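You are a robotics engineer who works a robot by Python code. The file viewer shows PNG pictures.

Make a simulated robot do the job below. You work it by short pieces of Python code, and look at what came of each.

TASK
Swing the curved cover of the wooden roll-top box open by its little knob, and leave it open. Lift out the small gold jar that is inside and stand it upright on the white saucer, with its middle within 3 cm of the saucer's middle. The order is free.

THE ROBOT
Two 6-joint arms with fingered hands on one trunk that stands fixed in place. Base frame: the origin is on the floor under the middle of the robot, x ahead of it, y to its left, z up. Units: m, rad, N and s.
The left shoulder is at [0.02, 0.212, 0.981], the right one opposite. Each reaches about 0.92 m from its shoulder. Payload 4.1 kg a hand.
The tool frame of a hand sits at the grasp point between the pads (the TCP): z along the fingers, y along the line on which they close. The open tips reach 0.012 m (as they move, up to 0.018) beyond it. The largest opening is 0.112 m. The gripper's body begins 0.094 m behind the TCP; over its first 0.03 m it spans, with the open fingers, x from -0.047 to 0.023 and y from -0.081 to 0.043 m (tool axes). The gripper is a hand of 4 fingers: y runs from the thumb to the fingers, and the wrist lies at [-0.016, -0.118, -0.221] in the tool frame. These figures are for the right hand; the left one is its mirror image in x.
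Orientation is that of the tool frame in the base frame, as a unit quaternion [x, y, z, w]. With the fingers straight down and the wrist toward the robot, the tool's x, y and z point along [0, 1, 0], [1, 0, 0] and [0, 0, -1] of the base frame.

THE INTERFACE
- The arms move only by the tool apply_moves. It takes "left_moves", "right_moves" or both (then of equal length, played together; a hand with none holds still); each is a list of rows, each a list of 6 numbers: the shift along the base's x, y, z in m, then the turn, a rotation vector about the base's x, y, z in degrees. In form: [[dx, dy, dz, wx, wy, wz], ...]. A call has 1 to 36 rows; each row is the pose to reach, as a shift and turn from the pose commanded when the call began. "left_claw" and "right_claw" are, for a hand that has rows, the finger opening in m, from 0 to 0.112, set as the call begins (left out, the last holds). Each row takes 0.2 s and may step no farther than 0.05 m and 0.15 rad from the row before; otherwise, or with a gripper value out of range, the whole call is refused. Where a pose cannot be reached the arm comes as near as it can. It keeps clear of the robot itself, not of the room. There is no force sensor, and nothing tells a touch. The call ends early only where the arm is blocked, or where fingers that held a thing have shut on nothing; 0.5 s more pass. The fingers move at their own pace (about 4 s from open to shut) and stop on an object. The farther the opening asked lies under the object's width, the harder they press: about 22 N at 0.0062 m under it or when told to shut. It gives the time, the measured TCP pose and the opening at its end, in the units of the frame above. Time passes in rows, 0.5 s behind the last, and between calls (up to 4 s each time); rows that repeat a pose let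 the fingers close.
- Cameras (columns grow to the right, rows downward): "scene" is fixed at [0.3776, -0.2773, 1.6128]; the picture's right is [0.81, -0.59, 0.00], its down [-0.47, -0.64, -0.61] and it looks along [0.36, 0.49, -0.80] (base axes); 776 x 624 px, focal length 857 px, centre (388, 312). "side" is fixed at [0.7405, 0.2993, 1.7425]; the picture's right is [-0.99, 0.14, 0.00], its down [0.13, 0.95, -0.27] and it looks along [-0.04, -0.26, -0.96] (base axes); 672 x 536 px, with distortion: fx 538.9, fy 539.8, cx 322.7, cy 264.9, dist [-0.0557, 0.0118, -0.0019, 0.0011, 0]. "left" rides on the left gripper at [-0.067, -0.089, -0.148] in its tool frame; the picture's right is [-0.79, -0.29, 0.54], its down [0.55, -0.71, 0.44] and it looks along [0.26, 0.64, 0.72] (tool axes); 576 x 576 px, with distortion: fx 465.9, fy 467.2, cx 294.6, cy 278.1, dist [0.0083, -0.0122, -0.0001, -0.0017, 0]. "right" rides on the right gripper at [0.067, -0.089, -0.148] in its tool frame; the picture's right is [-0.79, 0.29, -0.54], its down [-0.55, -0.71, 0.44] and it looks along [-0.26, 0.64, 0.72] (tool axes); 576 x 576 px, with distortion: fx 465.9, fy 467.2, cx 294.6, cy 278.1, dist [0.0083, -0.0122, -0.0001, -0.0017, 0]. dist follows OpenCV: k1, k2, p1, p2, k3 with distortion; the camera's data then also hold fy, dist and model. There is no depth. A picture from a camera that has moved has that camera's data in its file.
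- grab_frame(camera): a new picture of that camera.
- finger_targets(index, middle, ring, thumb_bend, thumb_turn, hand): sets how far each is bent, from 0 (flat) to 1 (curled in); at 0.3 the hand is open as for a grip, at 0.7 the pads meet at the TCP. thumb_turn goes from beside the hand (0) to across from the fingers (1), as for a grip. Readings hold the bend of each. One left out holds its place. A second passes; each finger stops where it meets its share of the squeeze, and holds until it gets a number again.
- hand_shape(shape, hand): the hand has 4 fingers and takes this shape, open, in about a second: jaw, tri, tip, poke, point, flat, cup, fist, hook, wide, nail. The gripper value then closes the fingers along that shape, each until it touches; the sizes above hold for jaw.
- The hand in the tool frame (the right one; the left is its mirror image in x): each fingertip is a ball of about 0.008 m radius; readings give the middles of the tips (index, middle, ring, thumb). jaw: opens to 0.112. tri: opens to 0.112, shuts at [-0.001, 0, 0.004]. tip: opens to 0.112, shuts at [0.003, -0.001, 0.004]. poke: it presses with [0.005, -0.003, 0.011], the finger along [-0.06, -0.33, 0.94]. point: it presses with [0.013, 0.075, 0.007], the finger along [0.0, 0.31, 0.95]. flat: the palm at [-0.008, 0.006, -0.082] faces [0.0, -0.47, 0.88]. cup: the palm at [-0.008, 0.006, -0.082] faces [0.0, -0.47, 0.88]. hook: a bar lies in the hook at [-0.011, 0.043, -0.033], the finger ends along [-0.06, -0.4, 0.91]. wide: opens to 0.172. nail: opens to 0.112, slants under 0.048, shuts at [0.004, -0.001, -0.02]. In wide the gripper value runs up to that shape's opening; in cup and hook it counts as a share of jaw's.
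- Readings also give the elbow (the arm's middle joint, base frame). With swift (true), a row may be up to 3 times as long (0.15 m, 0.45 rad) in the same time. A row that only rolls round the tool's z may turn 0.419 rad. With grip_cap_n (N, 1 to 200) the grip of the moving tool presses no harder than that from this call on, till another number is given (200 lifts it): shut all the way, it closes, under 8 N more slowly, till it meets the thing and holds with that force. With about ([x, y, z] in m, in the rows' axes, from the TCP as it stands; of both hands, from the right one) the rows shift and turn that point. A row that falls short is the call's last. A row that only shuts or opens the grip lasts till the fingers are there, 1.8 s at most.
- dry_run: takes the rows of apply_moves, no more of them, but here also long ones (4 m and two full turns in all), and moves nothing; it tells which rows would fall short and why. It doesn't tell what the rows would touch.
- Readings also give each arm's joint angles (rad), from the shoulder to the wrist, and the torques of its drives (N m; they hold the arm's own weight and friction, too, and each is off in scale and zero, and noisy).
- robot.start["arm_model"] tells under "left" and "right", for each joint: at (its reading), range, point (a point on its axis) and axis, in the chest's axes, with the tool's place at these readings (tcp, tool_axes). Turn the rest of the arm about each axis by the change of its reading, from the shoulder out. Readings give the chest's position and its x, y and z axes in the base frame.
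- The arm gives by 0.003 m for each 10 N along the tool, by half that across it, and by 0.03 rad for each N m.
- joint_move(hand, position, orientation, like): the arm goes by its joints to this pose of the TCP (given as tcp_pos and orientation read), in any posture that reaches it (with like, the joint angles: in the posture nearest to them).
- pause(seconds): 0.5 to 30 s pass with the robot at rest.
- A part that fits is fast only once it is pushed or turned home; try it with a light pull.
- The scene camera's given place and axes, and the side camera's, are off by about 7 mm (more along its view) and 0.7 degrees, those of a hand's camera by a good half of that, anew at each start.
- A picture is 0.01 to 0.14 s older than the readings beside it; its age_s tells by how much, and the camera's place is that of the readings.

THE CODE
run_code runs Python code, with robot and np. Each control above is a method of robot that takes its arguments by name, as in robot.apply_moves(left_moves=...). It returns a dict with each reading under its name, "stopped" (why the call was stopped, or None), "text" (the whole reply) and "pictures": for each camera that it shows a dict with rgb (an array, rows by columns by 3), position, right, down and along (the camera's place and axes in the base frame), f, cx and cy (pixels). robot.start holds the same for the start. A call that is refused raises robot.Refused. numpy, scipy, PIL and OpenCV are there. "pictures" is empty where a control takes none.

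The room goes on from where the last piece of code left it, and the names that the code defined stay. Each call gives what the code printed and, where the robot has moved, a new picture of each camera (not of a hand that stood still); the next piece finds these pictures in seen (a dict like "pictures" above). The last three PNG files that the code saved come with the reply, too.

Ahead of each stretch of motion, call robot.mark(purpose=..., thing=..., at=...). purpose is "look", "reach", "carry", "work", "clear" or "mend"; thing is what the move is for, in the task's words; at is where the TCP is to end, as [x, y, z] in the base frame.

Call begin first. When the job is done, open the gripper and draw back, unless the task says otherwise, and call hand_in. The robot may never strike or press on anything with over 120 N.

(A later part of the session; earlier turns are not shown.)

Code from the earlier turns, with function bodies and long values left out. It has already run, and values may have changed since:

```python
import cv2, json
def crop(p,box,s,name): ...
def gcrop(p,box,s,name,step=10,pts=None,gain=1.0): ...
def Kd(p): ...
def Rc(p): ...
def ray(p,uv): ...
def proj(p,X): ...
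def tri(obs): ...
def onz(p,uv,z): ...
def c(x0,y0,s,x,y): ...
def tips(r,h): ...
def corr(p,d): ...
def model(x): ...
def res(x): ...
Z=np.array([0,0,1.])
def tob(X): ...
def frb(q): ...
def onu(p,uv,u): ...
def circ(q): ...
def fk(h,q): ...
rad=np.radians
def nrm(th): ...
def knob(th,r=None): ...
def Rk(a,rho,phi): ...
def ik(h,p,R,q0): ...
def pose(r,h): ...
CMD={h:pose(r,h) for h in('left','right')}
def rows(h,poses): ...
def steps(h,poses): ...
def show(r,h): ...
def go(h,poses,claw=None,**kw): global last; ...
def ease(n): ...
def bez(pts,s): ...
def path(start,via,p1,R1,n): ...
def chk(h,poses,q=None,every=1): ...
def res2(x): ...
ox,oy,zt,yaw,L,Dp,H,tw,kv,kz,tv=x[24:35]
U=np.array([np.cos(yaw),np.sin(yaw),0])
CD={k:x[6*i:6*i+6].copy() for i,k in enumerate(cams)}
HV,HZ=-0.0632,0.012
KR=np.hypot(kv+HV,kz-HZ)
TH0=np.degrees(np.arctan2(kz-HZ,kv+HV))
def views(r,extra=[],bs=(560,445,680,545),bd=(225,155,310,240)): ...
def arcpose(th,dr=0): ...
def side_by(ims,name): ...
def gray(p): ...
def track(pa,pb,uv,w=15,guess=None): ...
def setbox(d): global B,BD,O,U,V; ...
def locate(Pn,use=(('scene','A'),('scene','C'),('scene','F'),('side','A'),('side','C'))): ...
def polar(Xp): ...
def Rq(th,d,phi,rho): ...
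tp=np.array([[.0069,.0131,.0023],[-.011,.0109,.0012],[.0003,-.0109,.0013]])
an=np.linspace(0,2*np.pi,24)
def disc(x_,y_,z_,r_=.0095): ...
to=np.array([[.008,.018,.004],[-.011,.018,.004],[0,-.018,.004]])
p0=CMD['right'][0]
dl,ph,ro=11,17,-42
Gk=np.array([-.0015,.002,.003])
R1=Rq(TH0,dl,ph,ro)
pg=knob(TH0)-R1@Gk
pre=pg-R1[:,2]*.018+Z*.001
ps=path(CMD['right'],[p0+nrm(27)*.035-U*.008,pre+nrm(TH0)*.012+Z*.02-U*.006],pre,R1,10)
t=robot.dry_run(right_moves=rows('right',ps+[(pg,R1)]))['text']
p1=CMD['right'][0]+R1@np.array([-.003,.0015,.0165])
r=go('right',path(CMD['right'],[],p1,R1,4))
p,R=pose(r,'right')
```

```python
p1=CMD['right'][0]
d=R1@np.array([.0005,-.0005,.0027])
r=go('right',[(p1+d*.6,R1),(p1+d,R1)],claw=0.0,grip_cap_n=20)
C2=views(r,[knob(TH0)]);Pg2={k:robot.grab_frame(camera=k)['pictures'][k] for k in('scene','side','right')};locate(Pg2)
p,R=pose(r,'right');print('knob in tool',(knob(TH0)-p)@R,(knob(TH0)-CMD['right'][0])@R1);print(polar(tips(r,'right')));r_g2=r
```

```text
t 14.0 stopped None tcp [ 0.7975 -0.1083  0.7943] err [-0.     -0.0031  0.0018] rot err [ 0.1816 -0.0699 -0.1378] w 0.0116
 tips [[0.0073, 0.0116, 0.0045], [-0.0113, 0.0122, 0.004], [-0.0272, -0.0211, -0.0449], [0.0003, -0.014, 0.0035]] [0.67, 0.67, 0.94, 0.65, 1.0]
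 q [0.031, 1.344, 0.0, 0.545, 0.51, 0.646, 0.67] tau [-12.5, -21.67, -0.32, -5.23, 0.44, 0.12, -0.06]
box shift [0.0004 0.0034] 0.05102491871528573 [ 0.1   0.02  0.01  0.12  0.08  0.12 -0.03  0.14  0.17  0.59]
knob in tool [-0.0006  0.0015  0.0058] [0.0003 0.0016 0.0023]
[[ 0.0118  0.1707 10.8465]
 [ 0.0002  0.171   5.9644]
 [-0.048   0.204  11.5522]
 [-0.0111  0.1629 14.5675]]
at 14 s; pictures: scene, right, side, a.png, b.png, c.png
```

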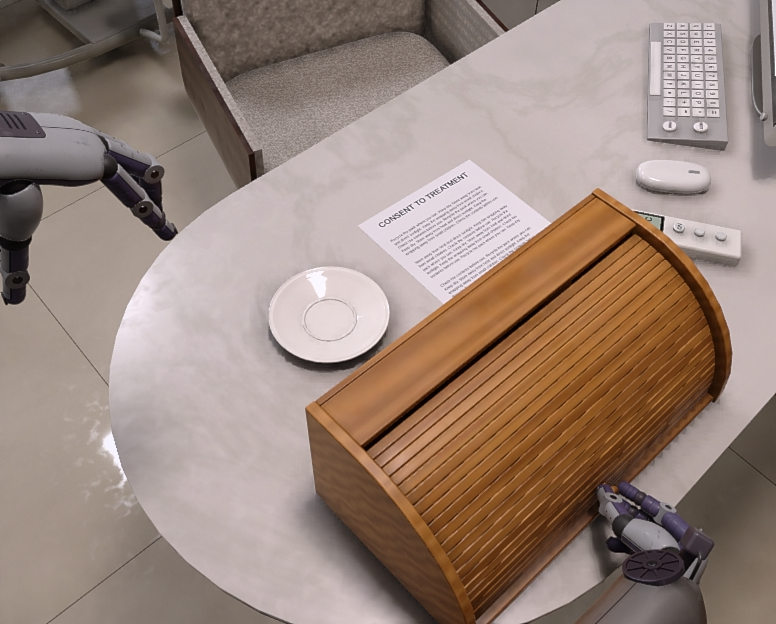

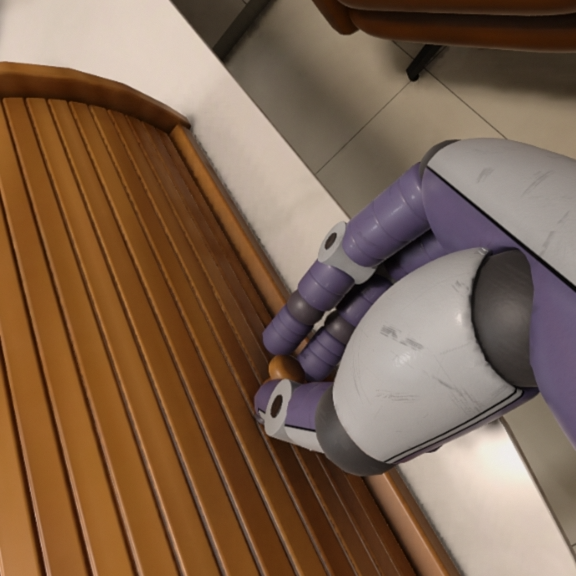

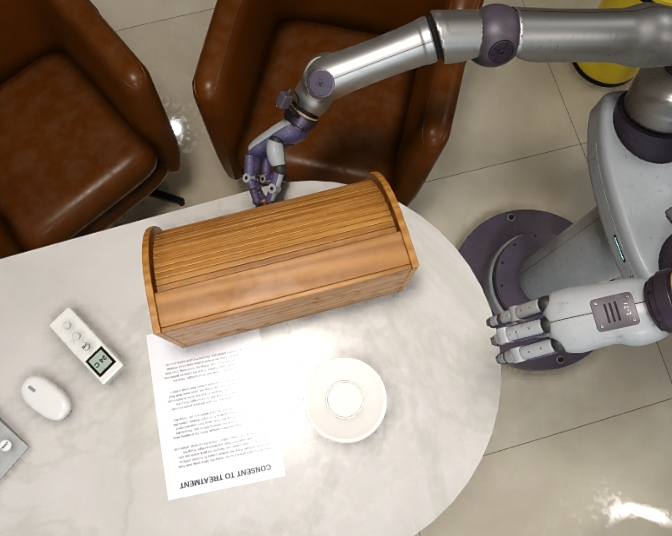

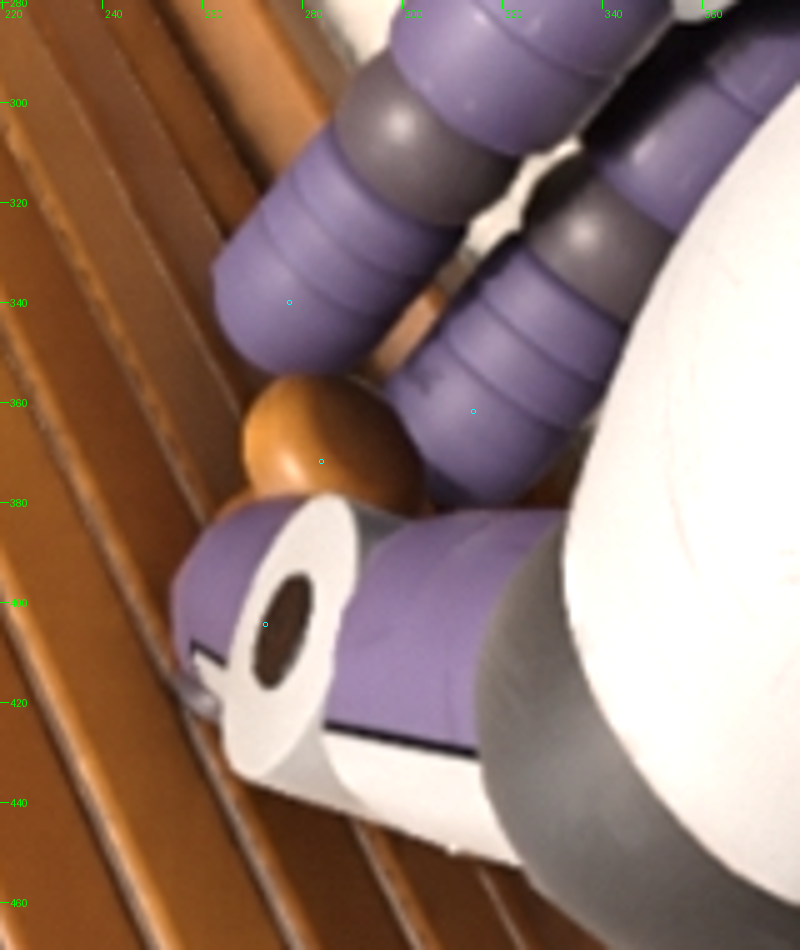

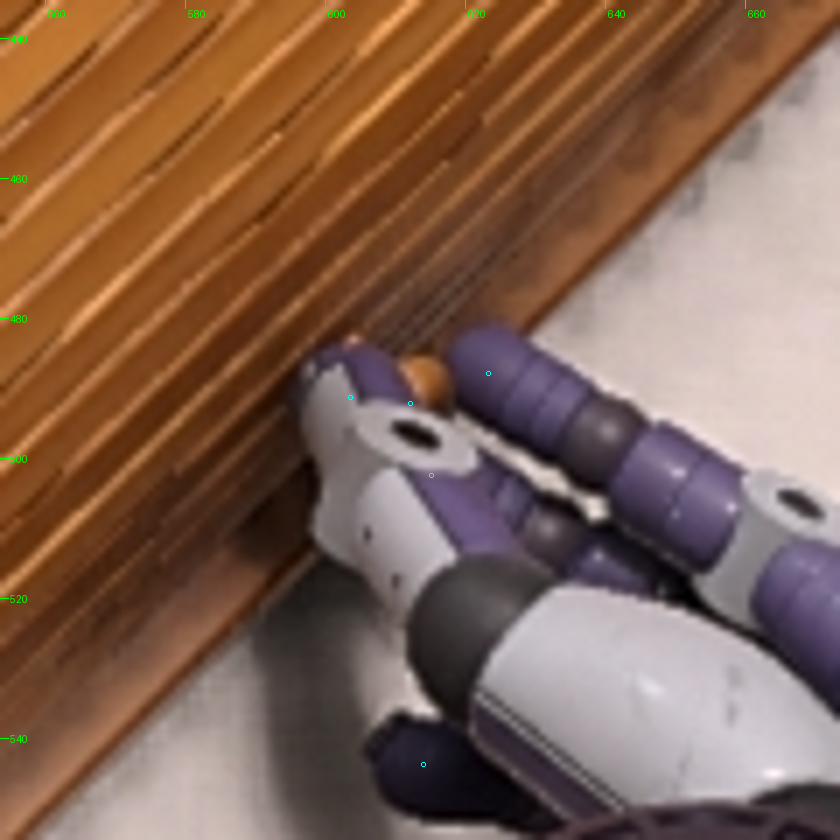

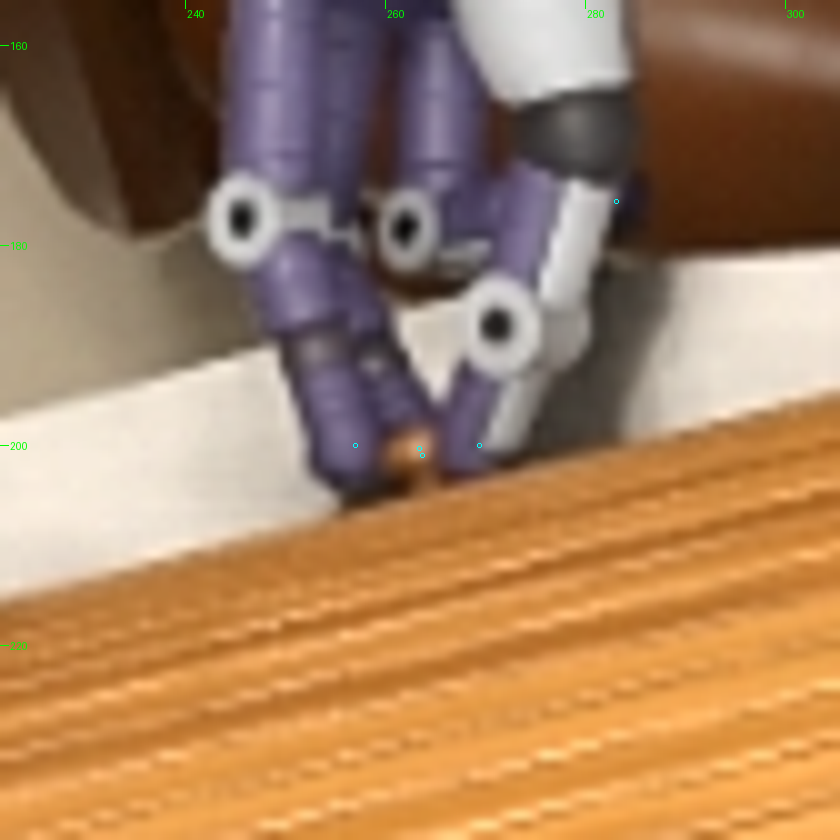

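```python
Gc=(knob(TH0)-CMD['right'][0])@R1
def arcpose(th,dr=0):
    s=(th-TH0)/(82-TH0)
    R=Rq(th,dl-9*s*s,ph+1.5*s*s,ro);return knob(th,KR+dr)-R@Gc,R
robot.mark(purpose='work',thing='curved cover of the roll-top box, by its knob',at=list(map(float,arcpose(82)[0])))
r=go('right',[arcpose(TH0+4*s,0.001*s) for s in ease(5)])
C2=views(r,[knob(TH0+4)]);P4={k:robot.grab_frame(camera=k)['pictures'][k] for k in('scene','side','right')};locate(P4)
print(polar(tips(r,'right')))
side_by([gcrop(p,(580,180,745,420),4,None,20) for p in(Pg2['scene'],P4['scene'])],'c.png')
```

```text
t 15.2 stopped None tcp [ 0.7981 -0.1054  0.8031] err [ 0.0008 -0.0019 -0.001 ] rot err [ 0.0575  0.1352 -0.1662] w 0.0079
 tips [[0.0069, 0.0111, 0.004], [-0.0113, 0.0101, 0.0032], [-0.0293, -0.0243, -0.0615], [-0.0001, -0.0107, 0.0015]] [0.68, 0.69, 1.0, 0.67, 1.0]
 q [-0.002, 1.297, 0.0, 0.621, 0.412, 0.592, 0.721] tau [-12.93, -24.49, -0.27, -6.48, 0.35, -0.47, 0.14]
box shift [0.0003 0.0039] 0.10413157857930579 [ 0.09 -0.03  0.04  0.13  0.05  0.11 -0.02  0.04  0.18  0.61]
[[ 0.0118  0.1707 13.9218]
 [-0.0008  0.1709  9.504 ]
 [-0.0558  0.2181 15.7236]
 [-0.0089  0.1653 16.8653]]
at 15 s; pictures: scene, right, side, a.png, b.png, c.png
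```

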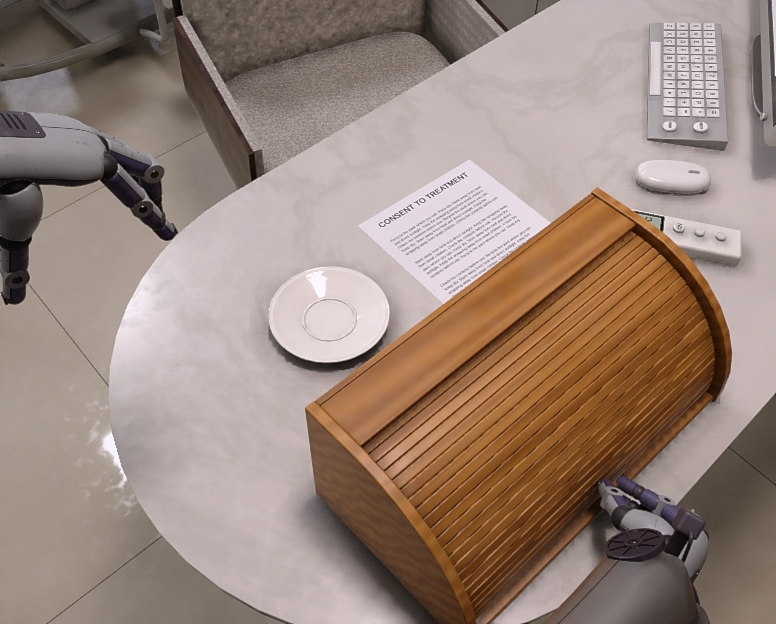

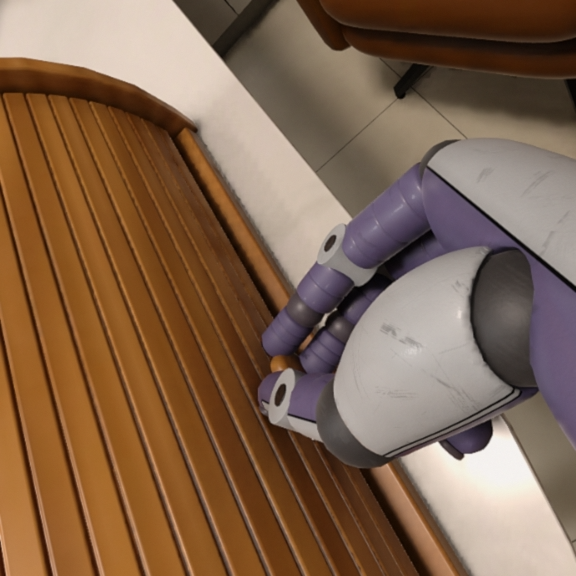

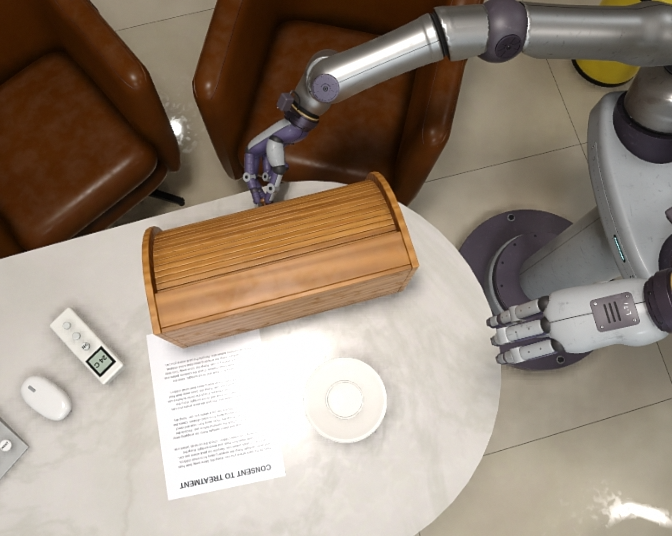

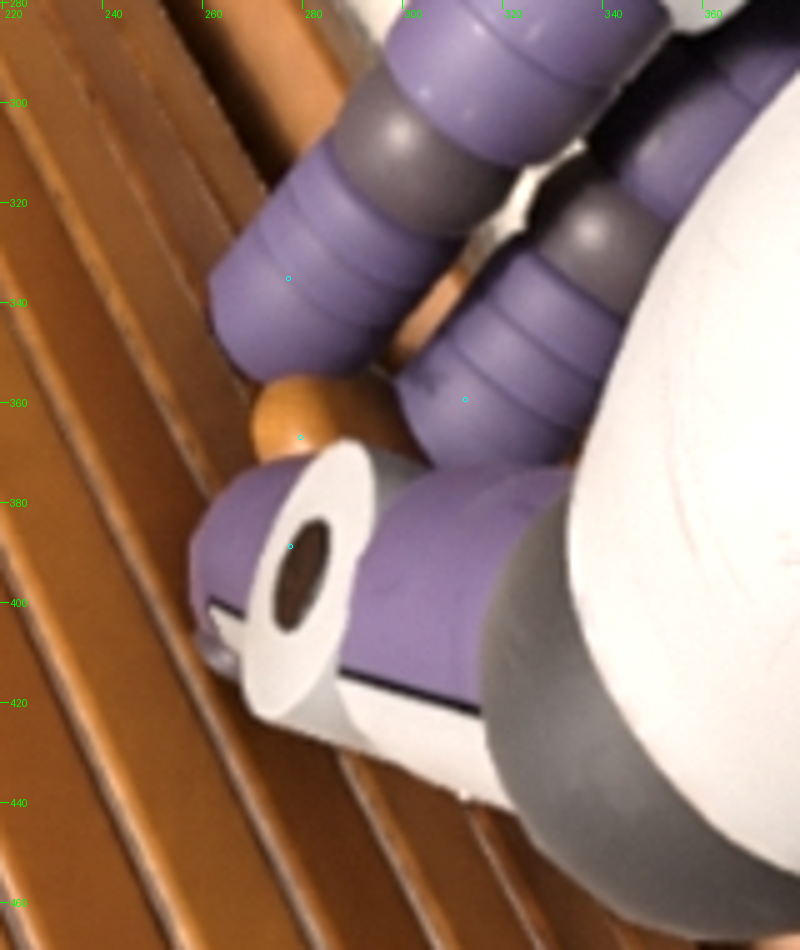

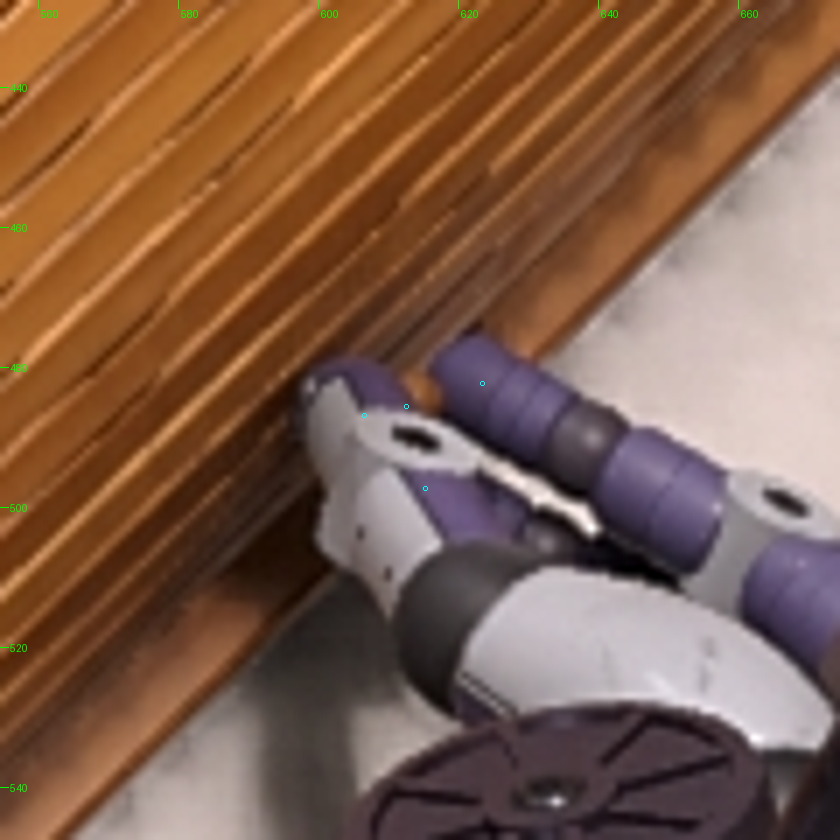

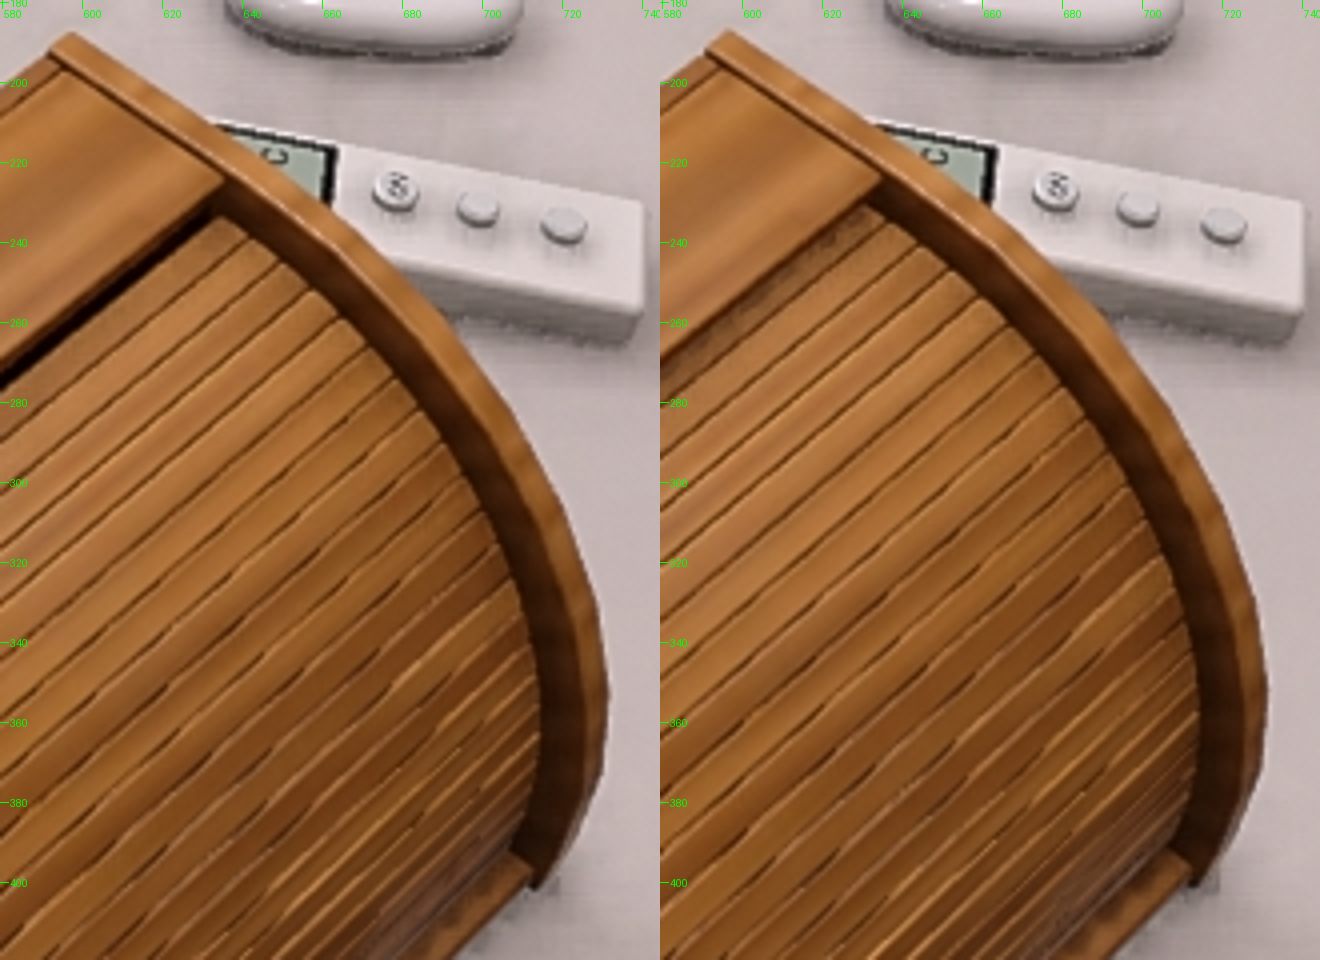

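```python
g=robot.grab_frame(camera='right');print(g['text'][:1500])
side_by([gcrop(p,(250,330,330,420),7,None,20,gain=1.5) for p in(Pg2['right'],P4['right'],g['pictures']['right'])],'a.png')
side_by([gcrop(p,(240,170,290,215),12,None,10,gain=1.5) for p in(Pg2['side'],P4['side'])],'b.png')
def unwrap(p,k,u0=0.05,u1=0.18,r_=0.153,th=np.arange(20,88,.1)):
    Cc=corr(p,CD[k]);us=np.linspace(u0,u1,60)
    pts=np.array([[frb([u,HV,HZ])+r_*nrm(t) for u in us] for t in th]).reshape(-1,3)
    uv=proj(Cc,pts).reshape(len(th),60,2).astype(np.float32)
    return th,cv2.remap(gray(p).astype(np.float32),uv[...,0],uv[...,1],cv2.INTER_LINEAR).mean(1)
from scipy.signal import find_peaks
for pp in(Pg2,P4):
    locate(pp);th,v=unwrap(pp['scene'],'scene');print(th[find_peaks(-v,prominence=4)[0]])
```

```text
taken
box shift [0.0004 0.0034] 0.051009772986467465 [ 0.1   0.02  0.01  0.12  0.08  0.12 -0.03  0.14  0.17  0.59]
[21.  25.3 30.  33.8 36.4 40.6 44.3 48.3 52.2 54.8 56.3 60.4 64.4 68.6
 72.7 74.5 76.7 78.7 80.7 84.8]
box shift [0.0003 0.0039] 0.10412726910864488 [ 0.09 -0.03  0.04  0.13  0.05  0.11 -0.02  0.04  0.18  0.61]
[23.6 28.2 32.7 36.5 38.9 43.1 46.9 50.9 54.9 57.5 59.  63.  67.  71.2
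 75.3 77.1 79.3 81.3 83.4 87.5]
at 15 s; pictures: a.png, b.png
```

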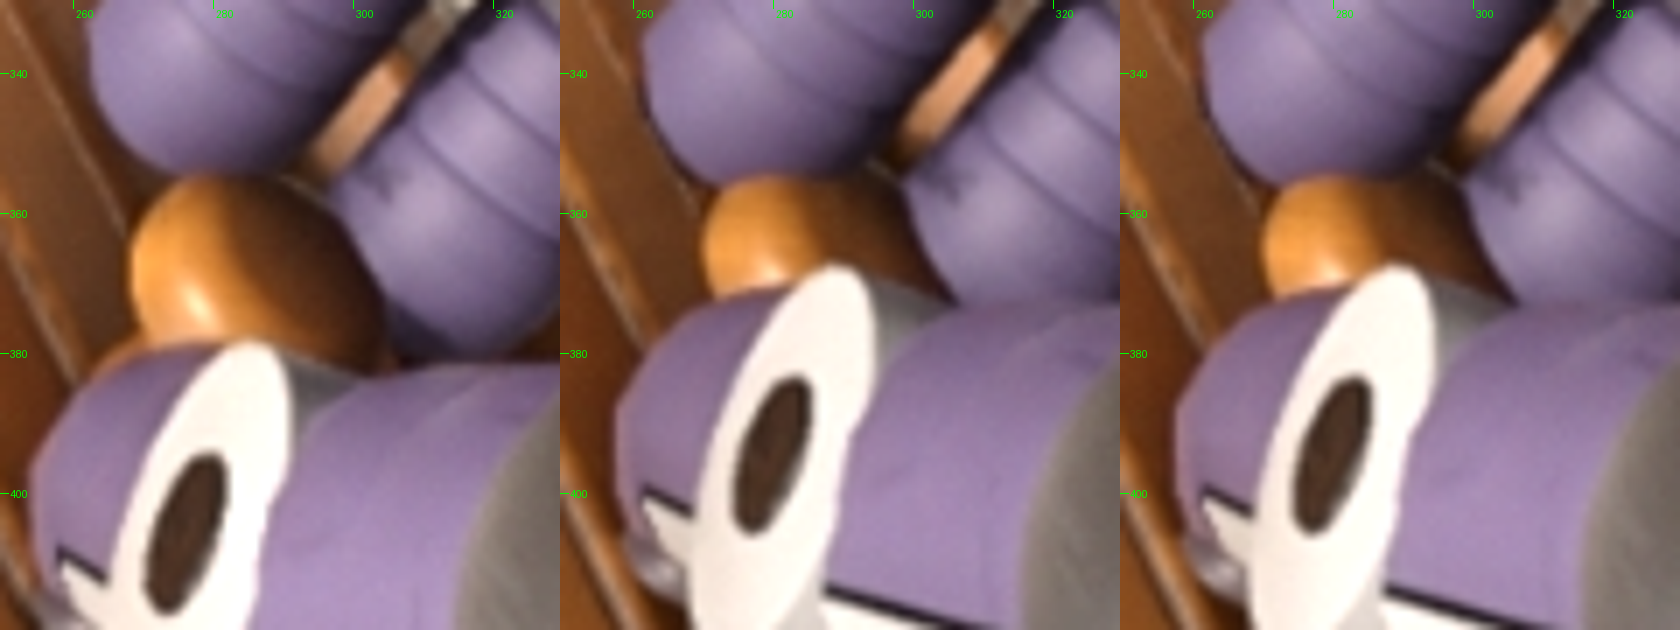

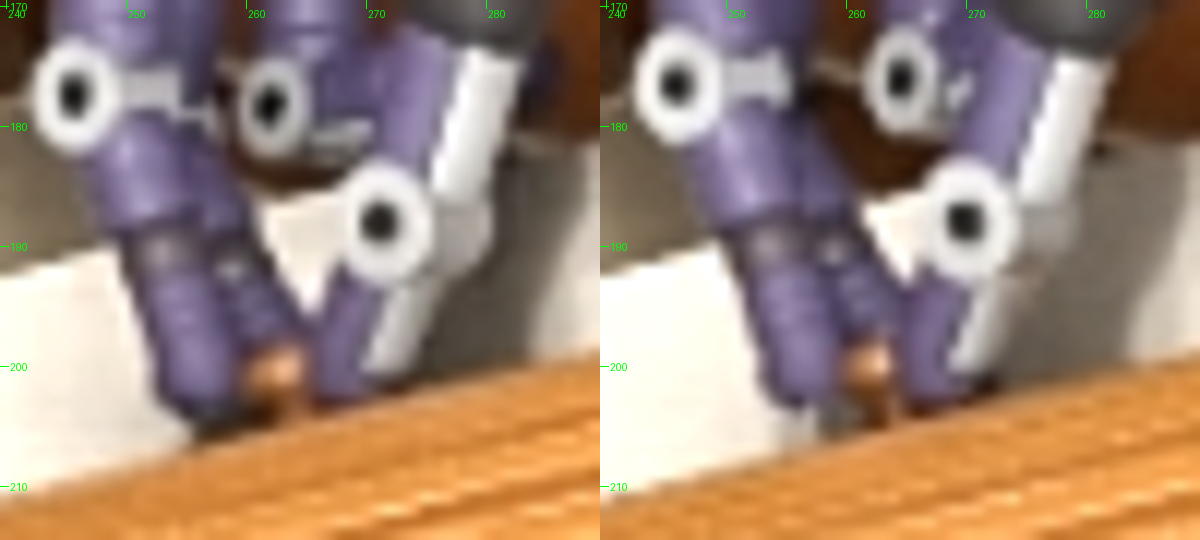

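```python
th_a=TH0+4
r=go('right',[arcpose(th_a+(34-th_a)*s,0.0013) for s in ease(12)])
if r['stopped']:CMD['right']=pose(r,'right')
C2=views(r,[knob(33)]);P5={k:robot.grab_frame(camera=k)['pictures'][k] for k in('scene','side','right')};locate(P5)
print(polar(tips(r,'right')))
```

```text
t 17.9 stopped None tcp [ 0.7953 -0.0835  0.8549] err [ 0.0007 -0.0035 -0.0002] rot err [-0.0919  0.2351  0.1252] w 0.008
 tips [[0.0069, 0.0111, 0.004], [-0.0113, 0.0101, 0.0032], [-0.0293, -0.0243, -0.0615], [-0.0001, -0.0107, 0.0015]] [0.68, 0.69, 1.0, 0.67, 1.0]
 q [-0.162, 1.14, 0.0, 0.922, -0.281, 0.419, 1.237] tau [-12.43, -22.19, -0.42, -6.3, -0.58, -1.28, 0.17]
box shift [0.0006 0.0042] 0.19850161907842573 [ 0.29 -0.06  0.06  0.07 -0.19  0.41 -0.07  0.02  0.21  0.64]
[[ 0.0111  0.172  32.8453]
 [-0.0015  0.172  28.4575]
 [-0.0563  0.2196 34.5103]
 [-0.0095  0.1667 35.7799]]
at 18 s; pictures: scene, right, side, a.png, b.png, c.png
```

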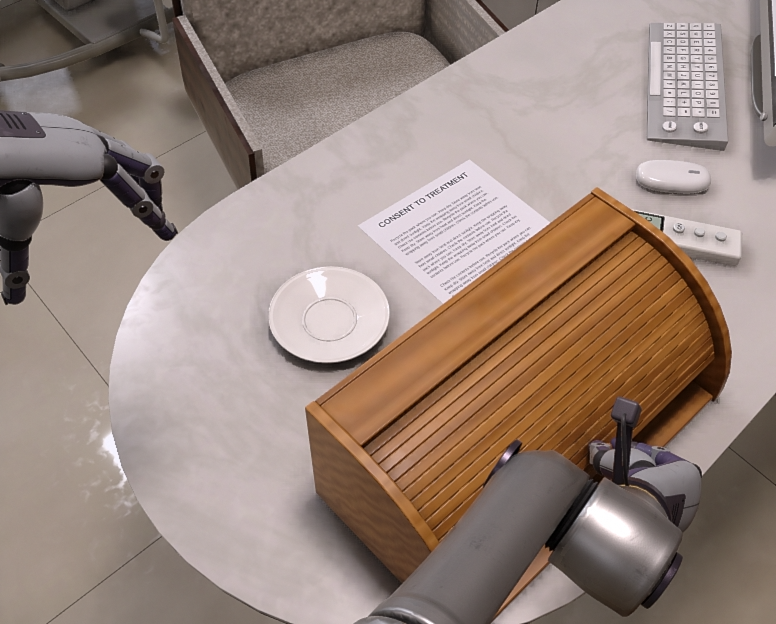

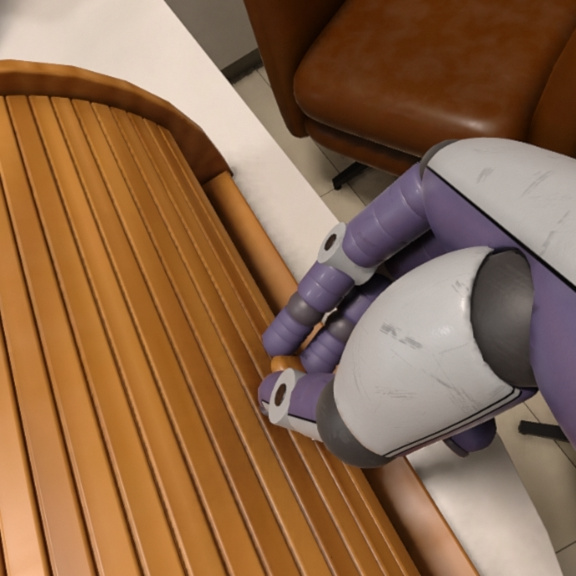

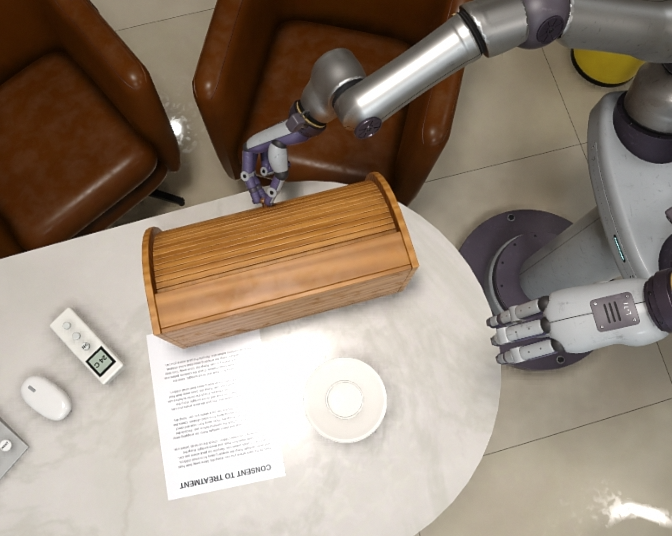

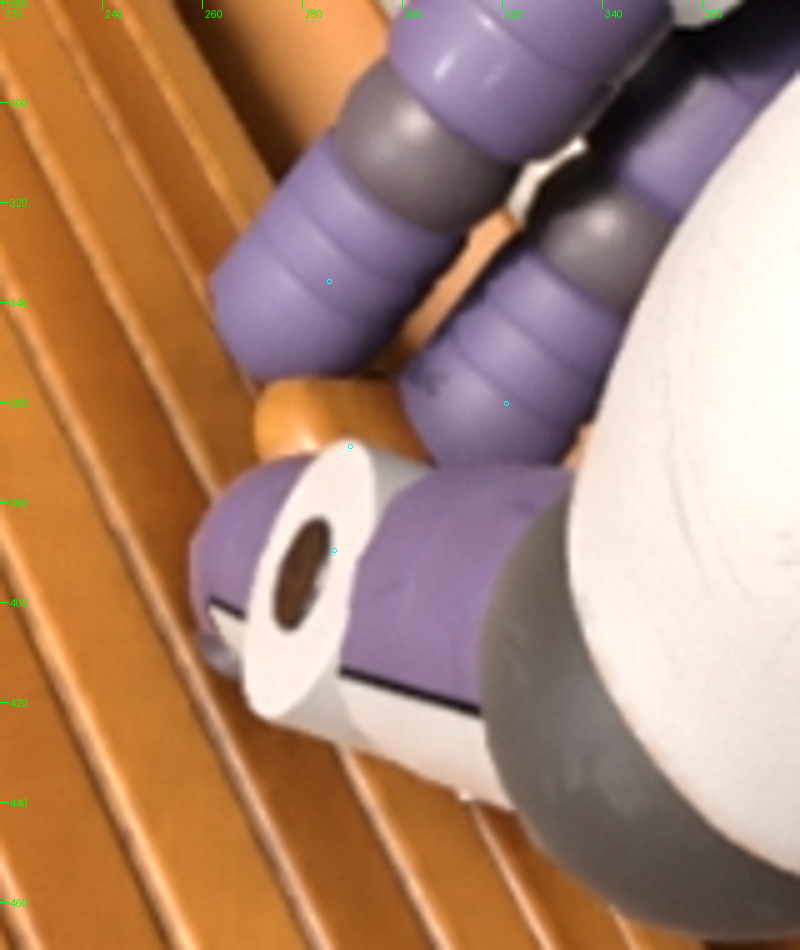

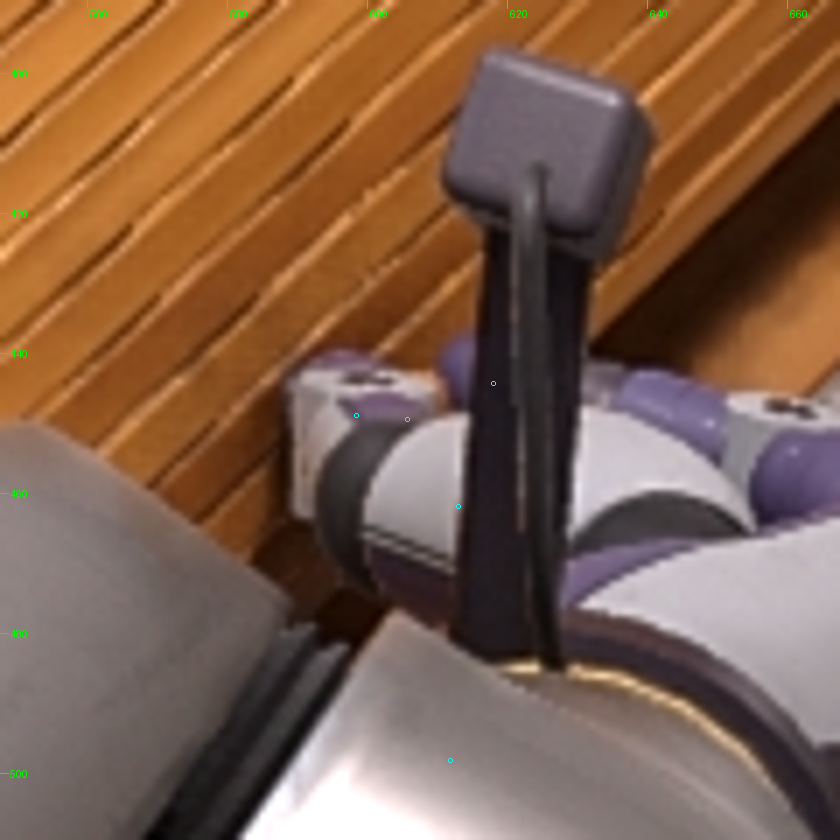

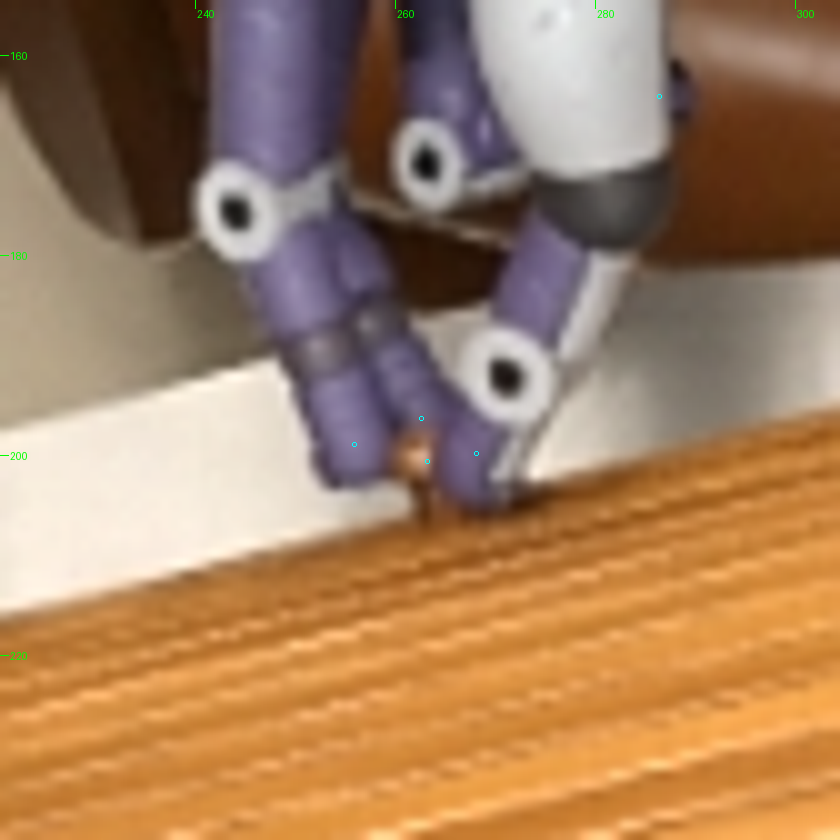

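```python
ps=[arcpose(34+(69-34)*s,0.0015) for s in ease(15)]
t=robot.dry_run(right_moves=rows('right',ps+[arcpose(76,.0015),arcpose(82,.0015)]))['text'];print(t)
chk('right',ps+[arcpose(76,.0015),arcpose(82,.0015)],every=4)
if t.startswith('every row'):
    r=go('right',ps)
    if r['stopped']:CMD['right']=pose(r,'right')
    C2=views(r,[knob(67.5)]);P6={k:robot.grab_frame(camera=k)['pictures'][k] for k in('scene','side','right')};locate(P6,use=(('scene','C'),('scene','F'),('side','A'),('side','C')))
    print(polar(tips(r,'right')))
```

```text
every row is in reach
right fingertips at the last pose, as now bent (base frame): [[0.795, 0.035, 0.928], [0.784, 0.022, 0.924], [0.728, 0.02, 0.975], [0.773, 0.043, 0.924]]
0 [-0.002  -0.2011  0.1093] [-0.17  1.13  0.    0.94 -0.33  0.4   1.28] 0.0 wr [ 0.6467 -0.1801  1.033 ]
4 [-0.002  -0.1847  0.1292] [-0.23  1.1   0.    1.04 -0.71  0.42  1.6 ] 0.0 wr [ 0.641  -0.139   1.0621]
8 [-0.002  -0.1559  0.1531] [-0.32  1.11  0.    1.03 -1.01  0.56  1.81] 0.0 wr [ 0.6318 -0.0742  1.0928]
12 [-0.002  -0.1291  0.1674] [-0.4   1.15  0.    0.95 -1.11  0.71  1.83] 0.0 wr [ 0.6238 -0.0191  1.1072]
16 [-0.002  -0.0858  0.1793] [-0.51  1.32  0.    0.67 -1.17  0.95  1.72] 0.0 wr [0.6117 0.0626 1.1117]
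t 21.4 stopped None tcp [ 0.7847 -0.0019  0.9235] err [-0.0004 -0.0011  0.0057] rot err [ 0.0655 -0.0707 -0.1231] w 0.008
 tips [[0.0069, 0.0058, 0.0032], [-0.0113, 0.0101, 0.0032], [-0.0267, -0.0235, -0.0599], [-0.0001, -0.0092, 0.0019]] [0.71, 0.69, 1.0, 0.67, 1.0]
 q [-0.417, 1.166, 0.0, 0.92, -1.121, 0.754, 1.813] tau [-9.79, -16.72, -0.17, -4.86, -0.47, -0.95, 0.09]
box shift [-0.0005 -0.0002] 1.5063694502806795 [  -0.32    1.28    2.01   -0.14 -261.64   46.41    1.1    -0.04]
[[ 0.0058  0.1728 71.3209]
 [-0.0031  0.1715 65.8626]
 [-0.0563  0.2188 70.8465]
 [-0.0095  0.1688 73.0248]]
at 21 s; pictures: scene, right, side, a.png, b.png, c.png
```

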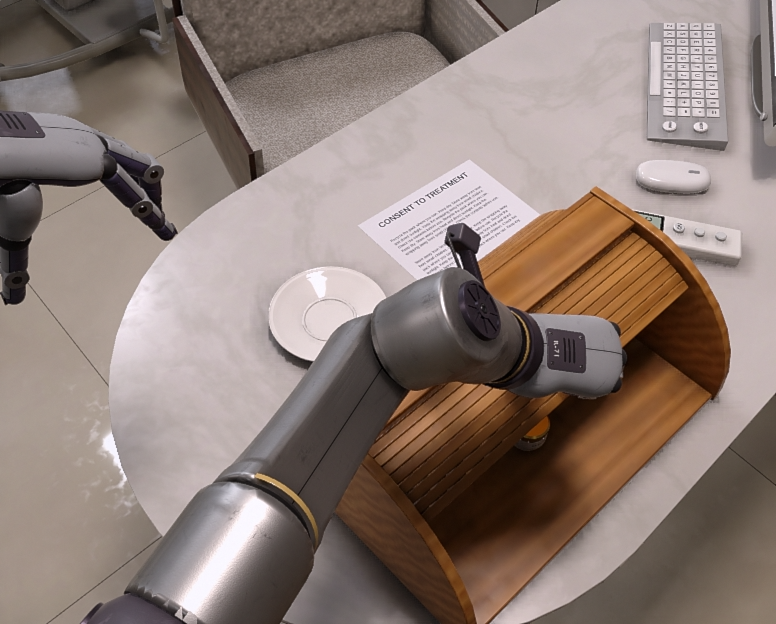

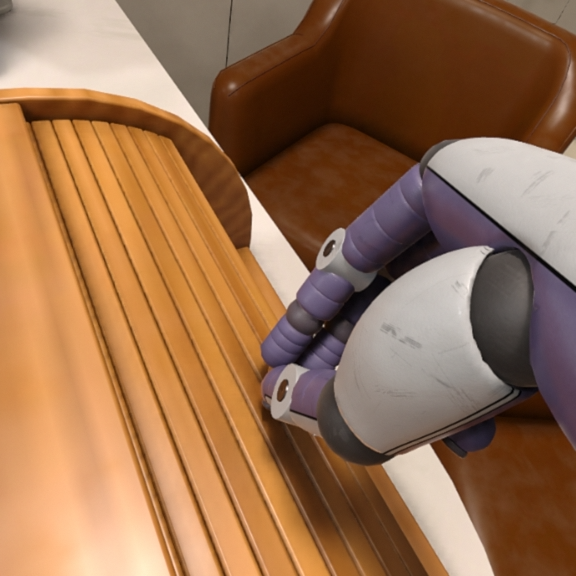

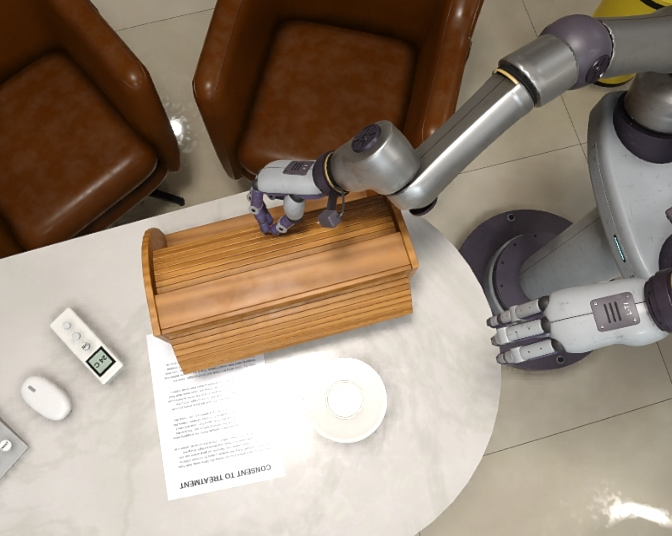

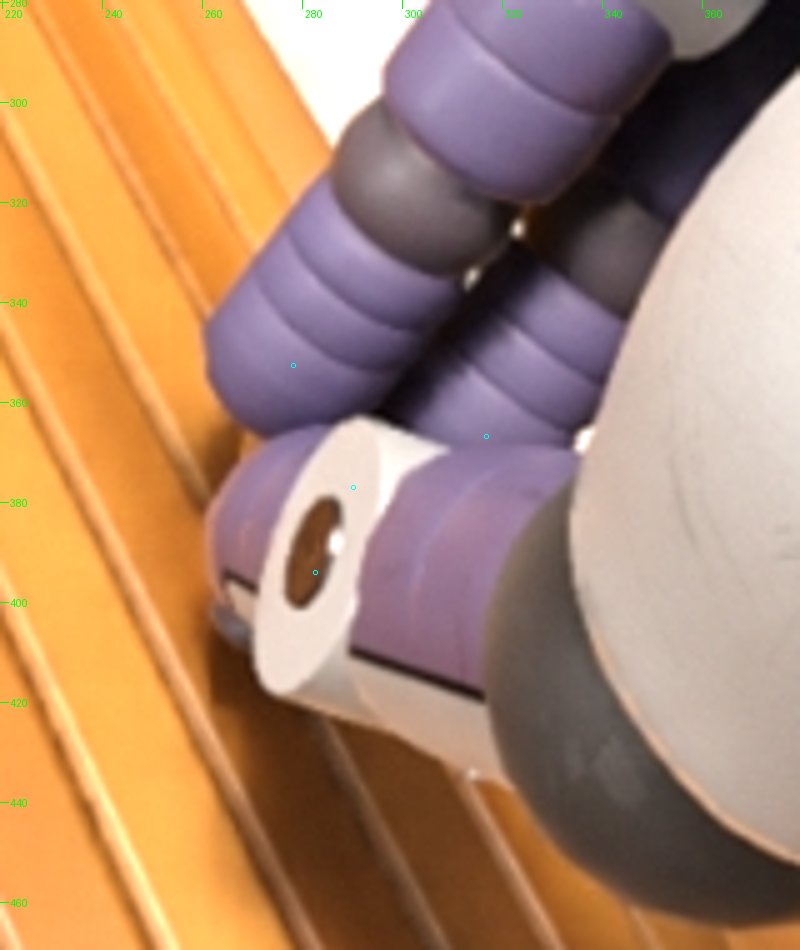

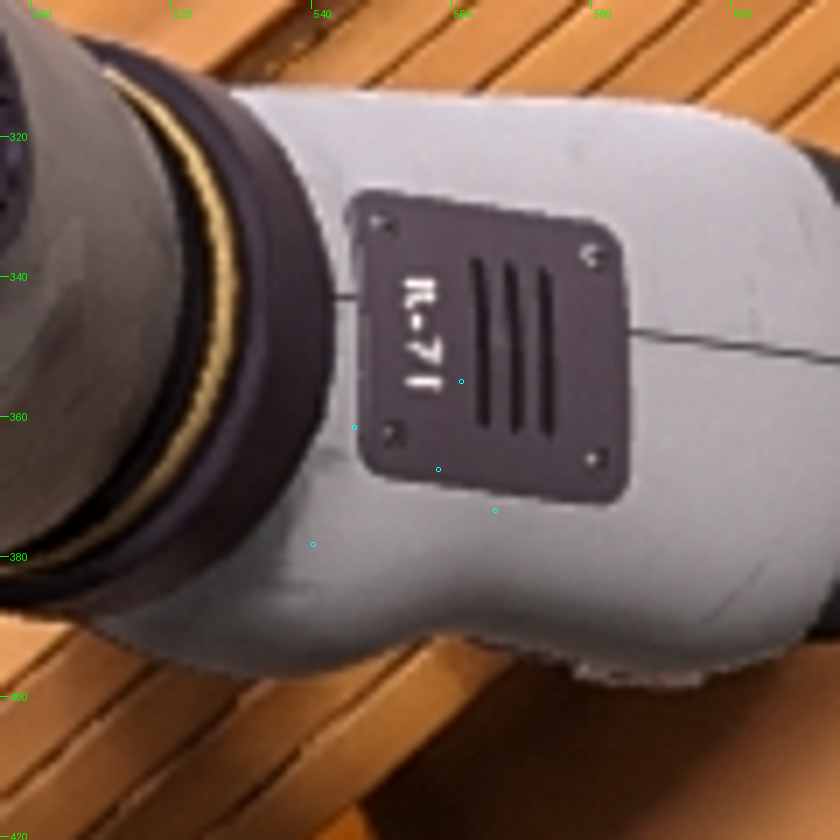

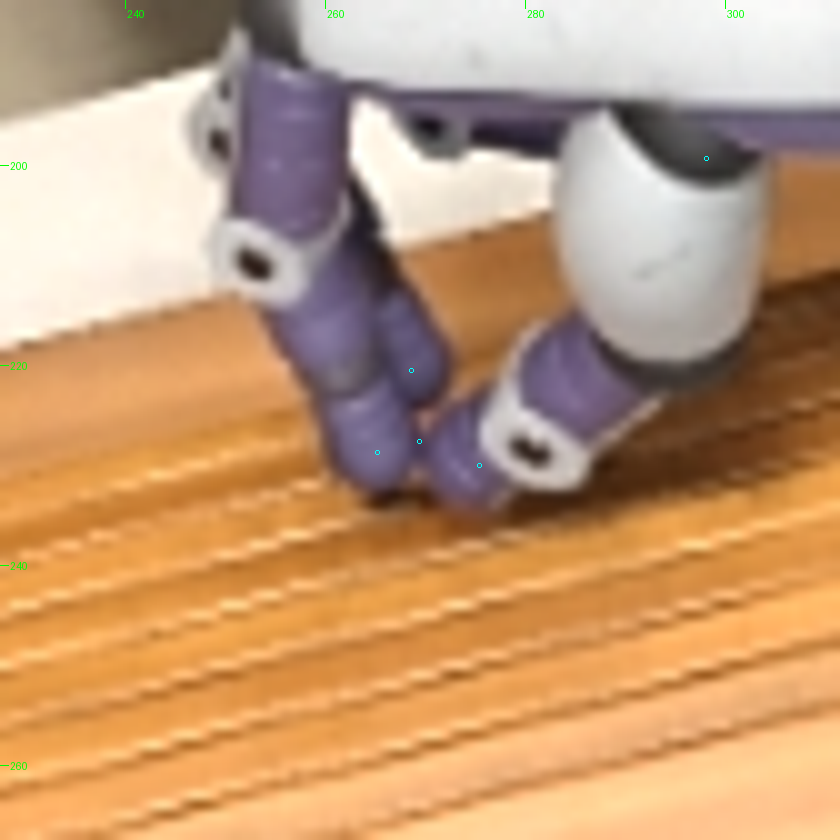

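```python
setbox([.0006,.0042,rad(.2)]);locate(P6,use=(('scene','C'),('scene','F'),('side','C')))
print(polar(tips(r,'right')),polar(pose(r,'right')[0]),polar(CMD['right'][0]))
print(polar(fk('right',r['right_joint angles'])[0]), polar(fk('right',r_g2['right_joint angles'])[0]),polar(r_g2['right_tcp_pos']))
C6={k:corr(P6[k],CD[k]) for k in P6}
arc=np.array([frb([L/2-tw-.001,HV,HZ])+.1528*nrm(t) for t in np.arange(50,91,5)])
side_by([gcrop(P6['scene'],(580,180,745,420),4,None,20,pts=proj(C6['scene'],arc)),gcrop(P6['right'],(0,70,270,270),3.5,None,20,pts=proj(C6['right'],arc))],'a.png')
gcrop(P6['scene'],(490,390,580,470),9,'b.png',10,gain=1.8)
th,v=unwrap(P6['scene'],'scene',.11,.18,th=np.arange(50,88,.1));print(th[find_peaks(-v,prominence=4)[0]])
print(tob(onz(C6['scene'],(531,437),zt+.012)))
```

```text
box shift [0.0007 0.0047] 0.5281161370591818 [-0.02  0.01  0.17  0.19  0.04  0.93]
[[ 0.0059  0.1743 69.8896]
 [-0.0027  0.1735 64.4319]
 [-0.0558  0.2207 69.4597]
 [-0.0095  0.1703 71.4615]] [[-0.0035  0.1747 69.5098]] [[-0.003  0.169 69.163]]
[[-0.0028  0.1745 69.0619]] [[-0.0043  0.1703 11.2546]] [[-0.0049  0.1718 11.5535]]
[60.5 64.5 68.6 72.7 76.7 80.8 84.8]
[ 0.0017 -0.1182  0.012 ]
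at 21 s; pictures: a.png, b.png
```

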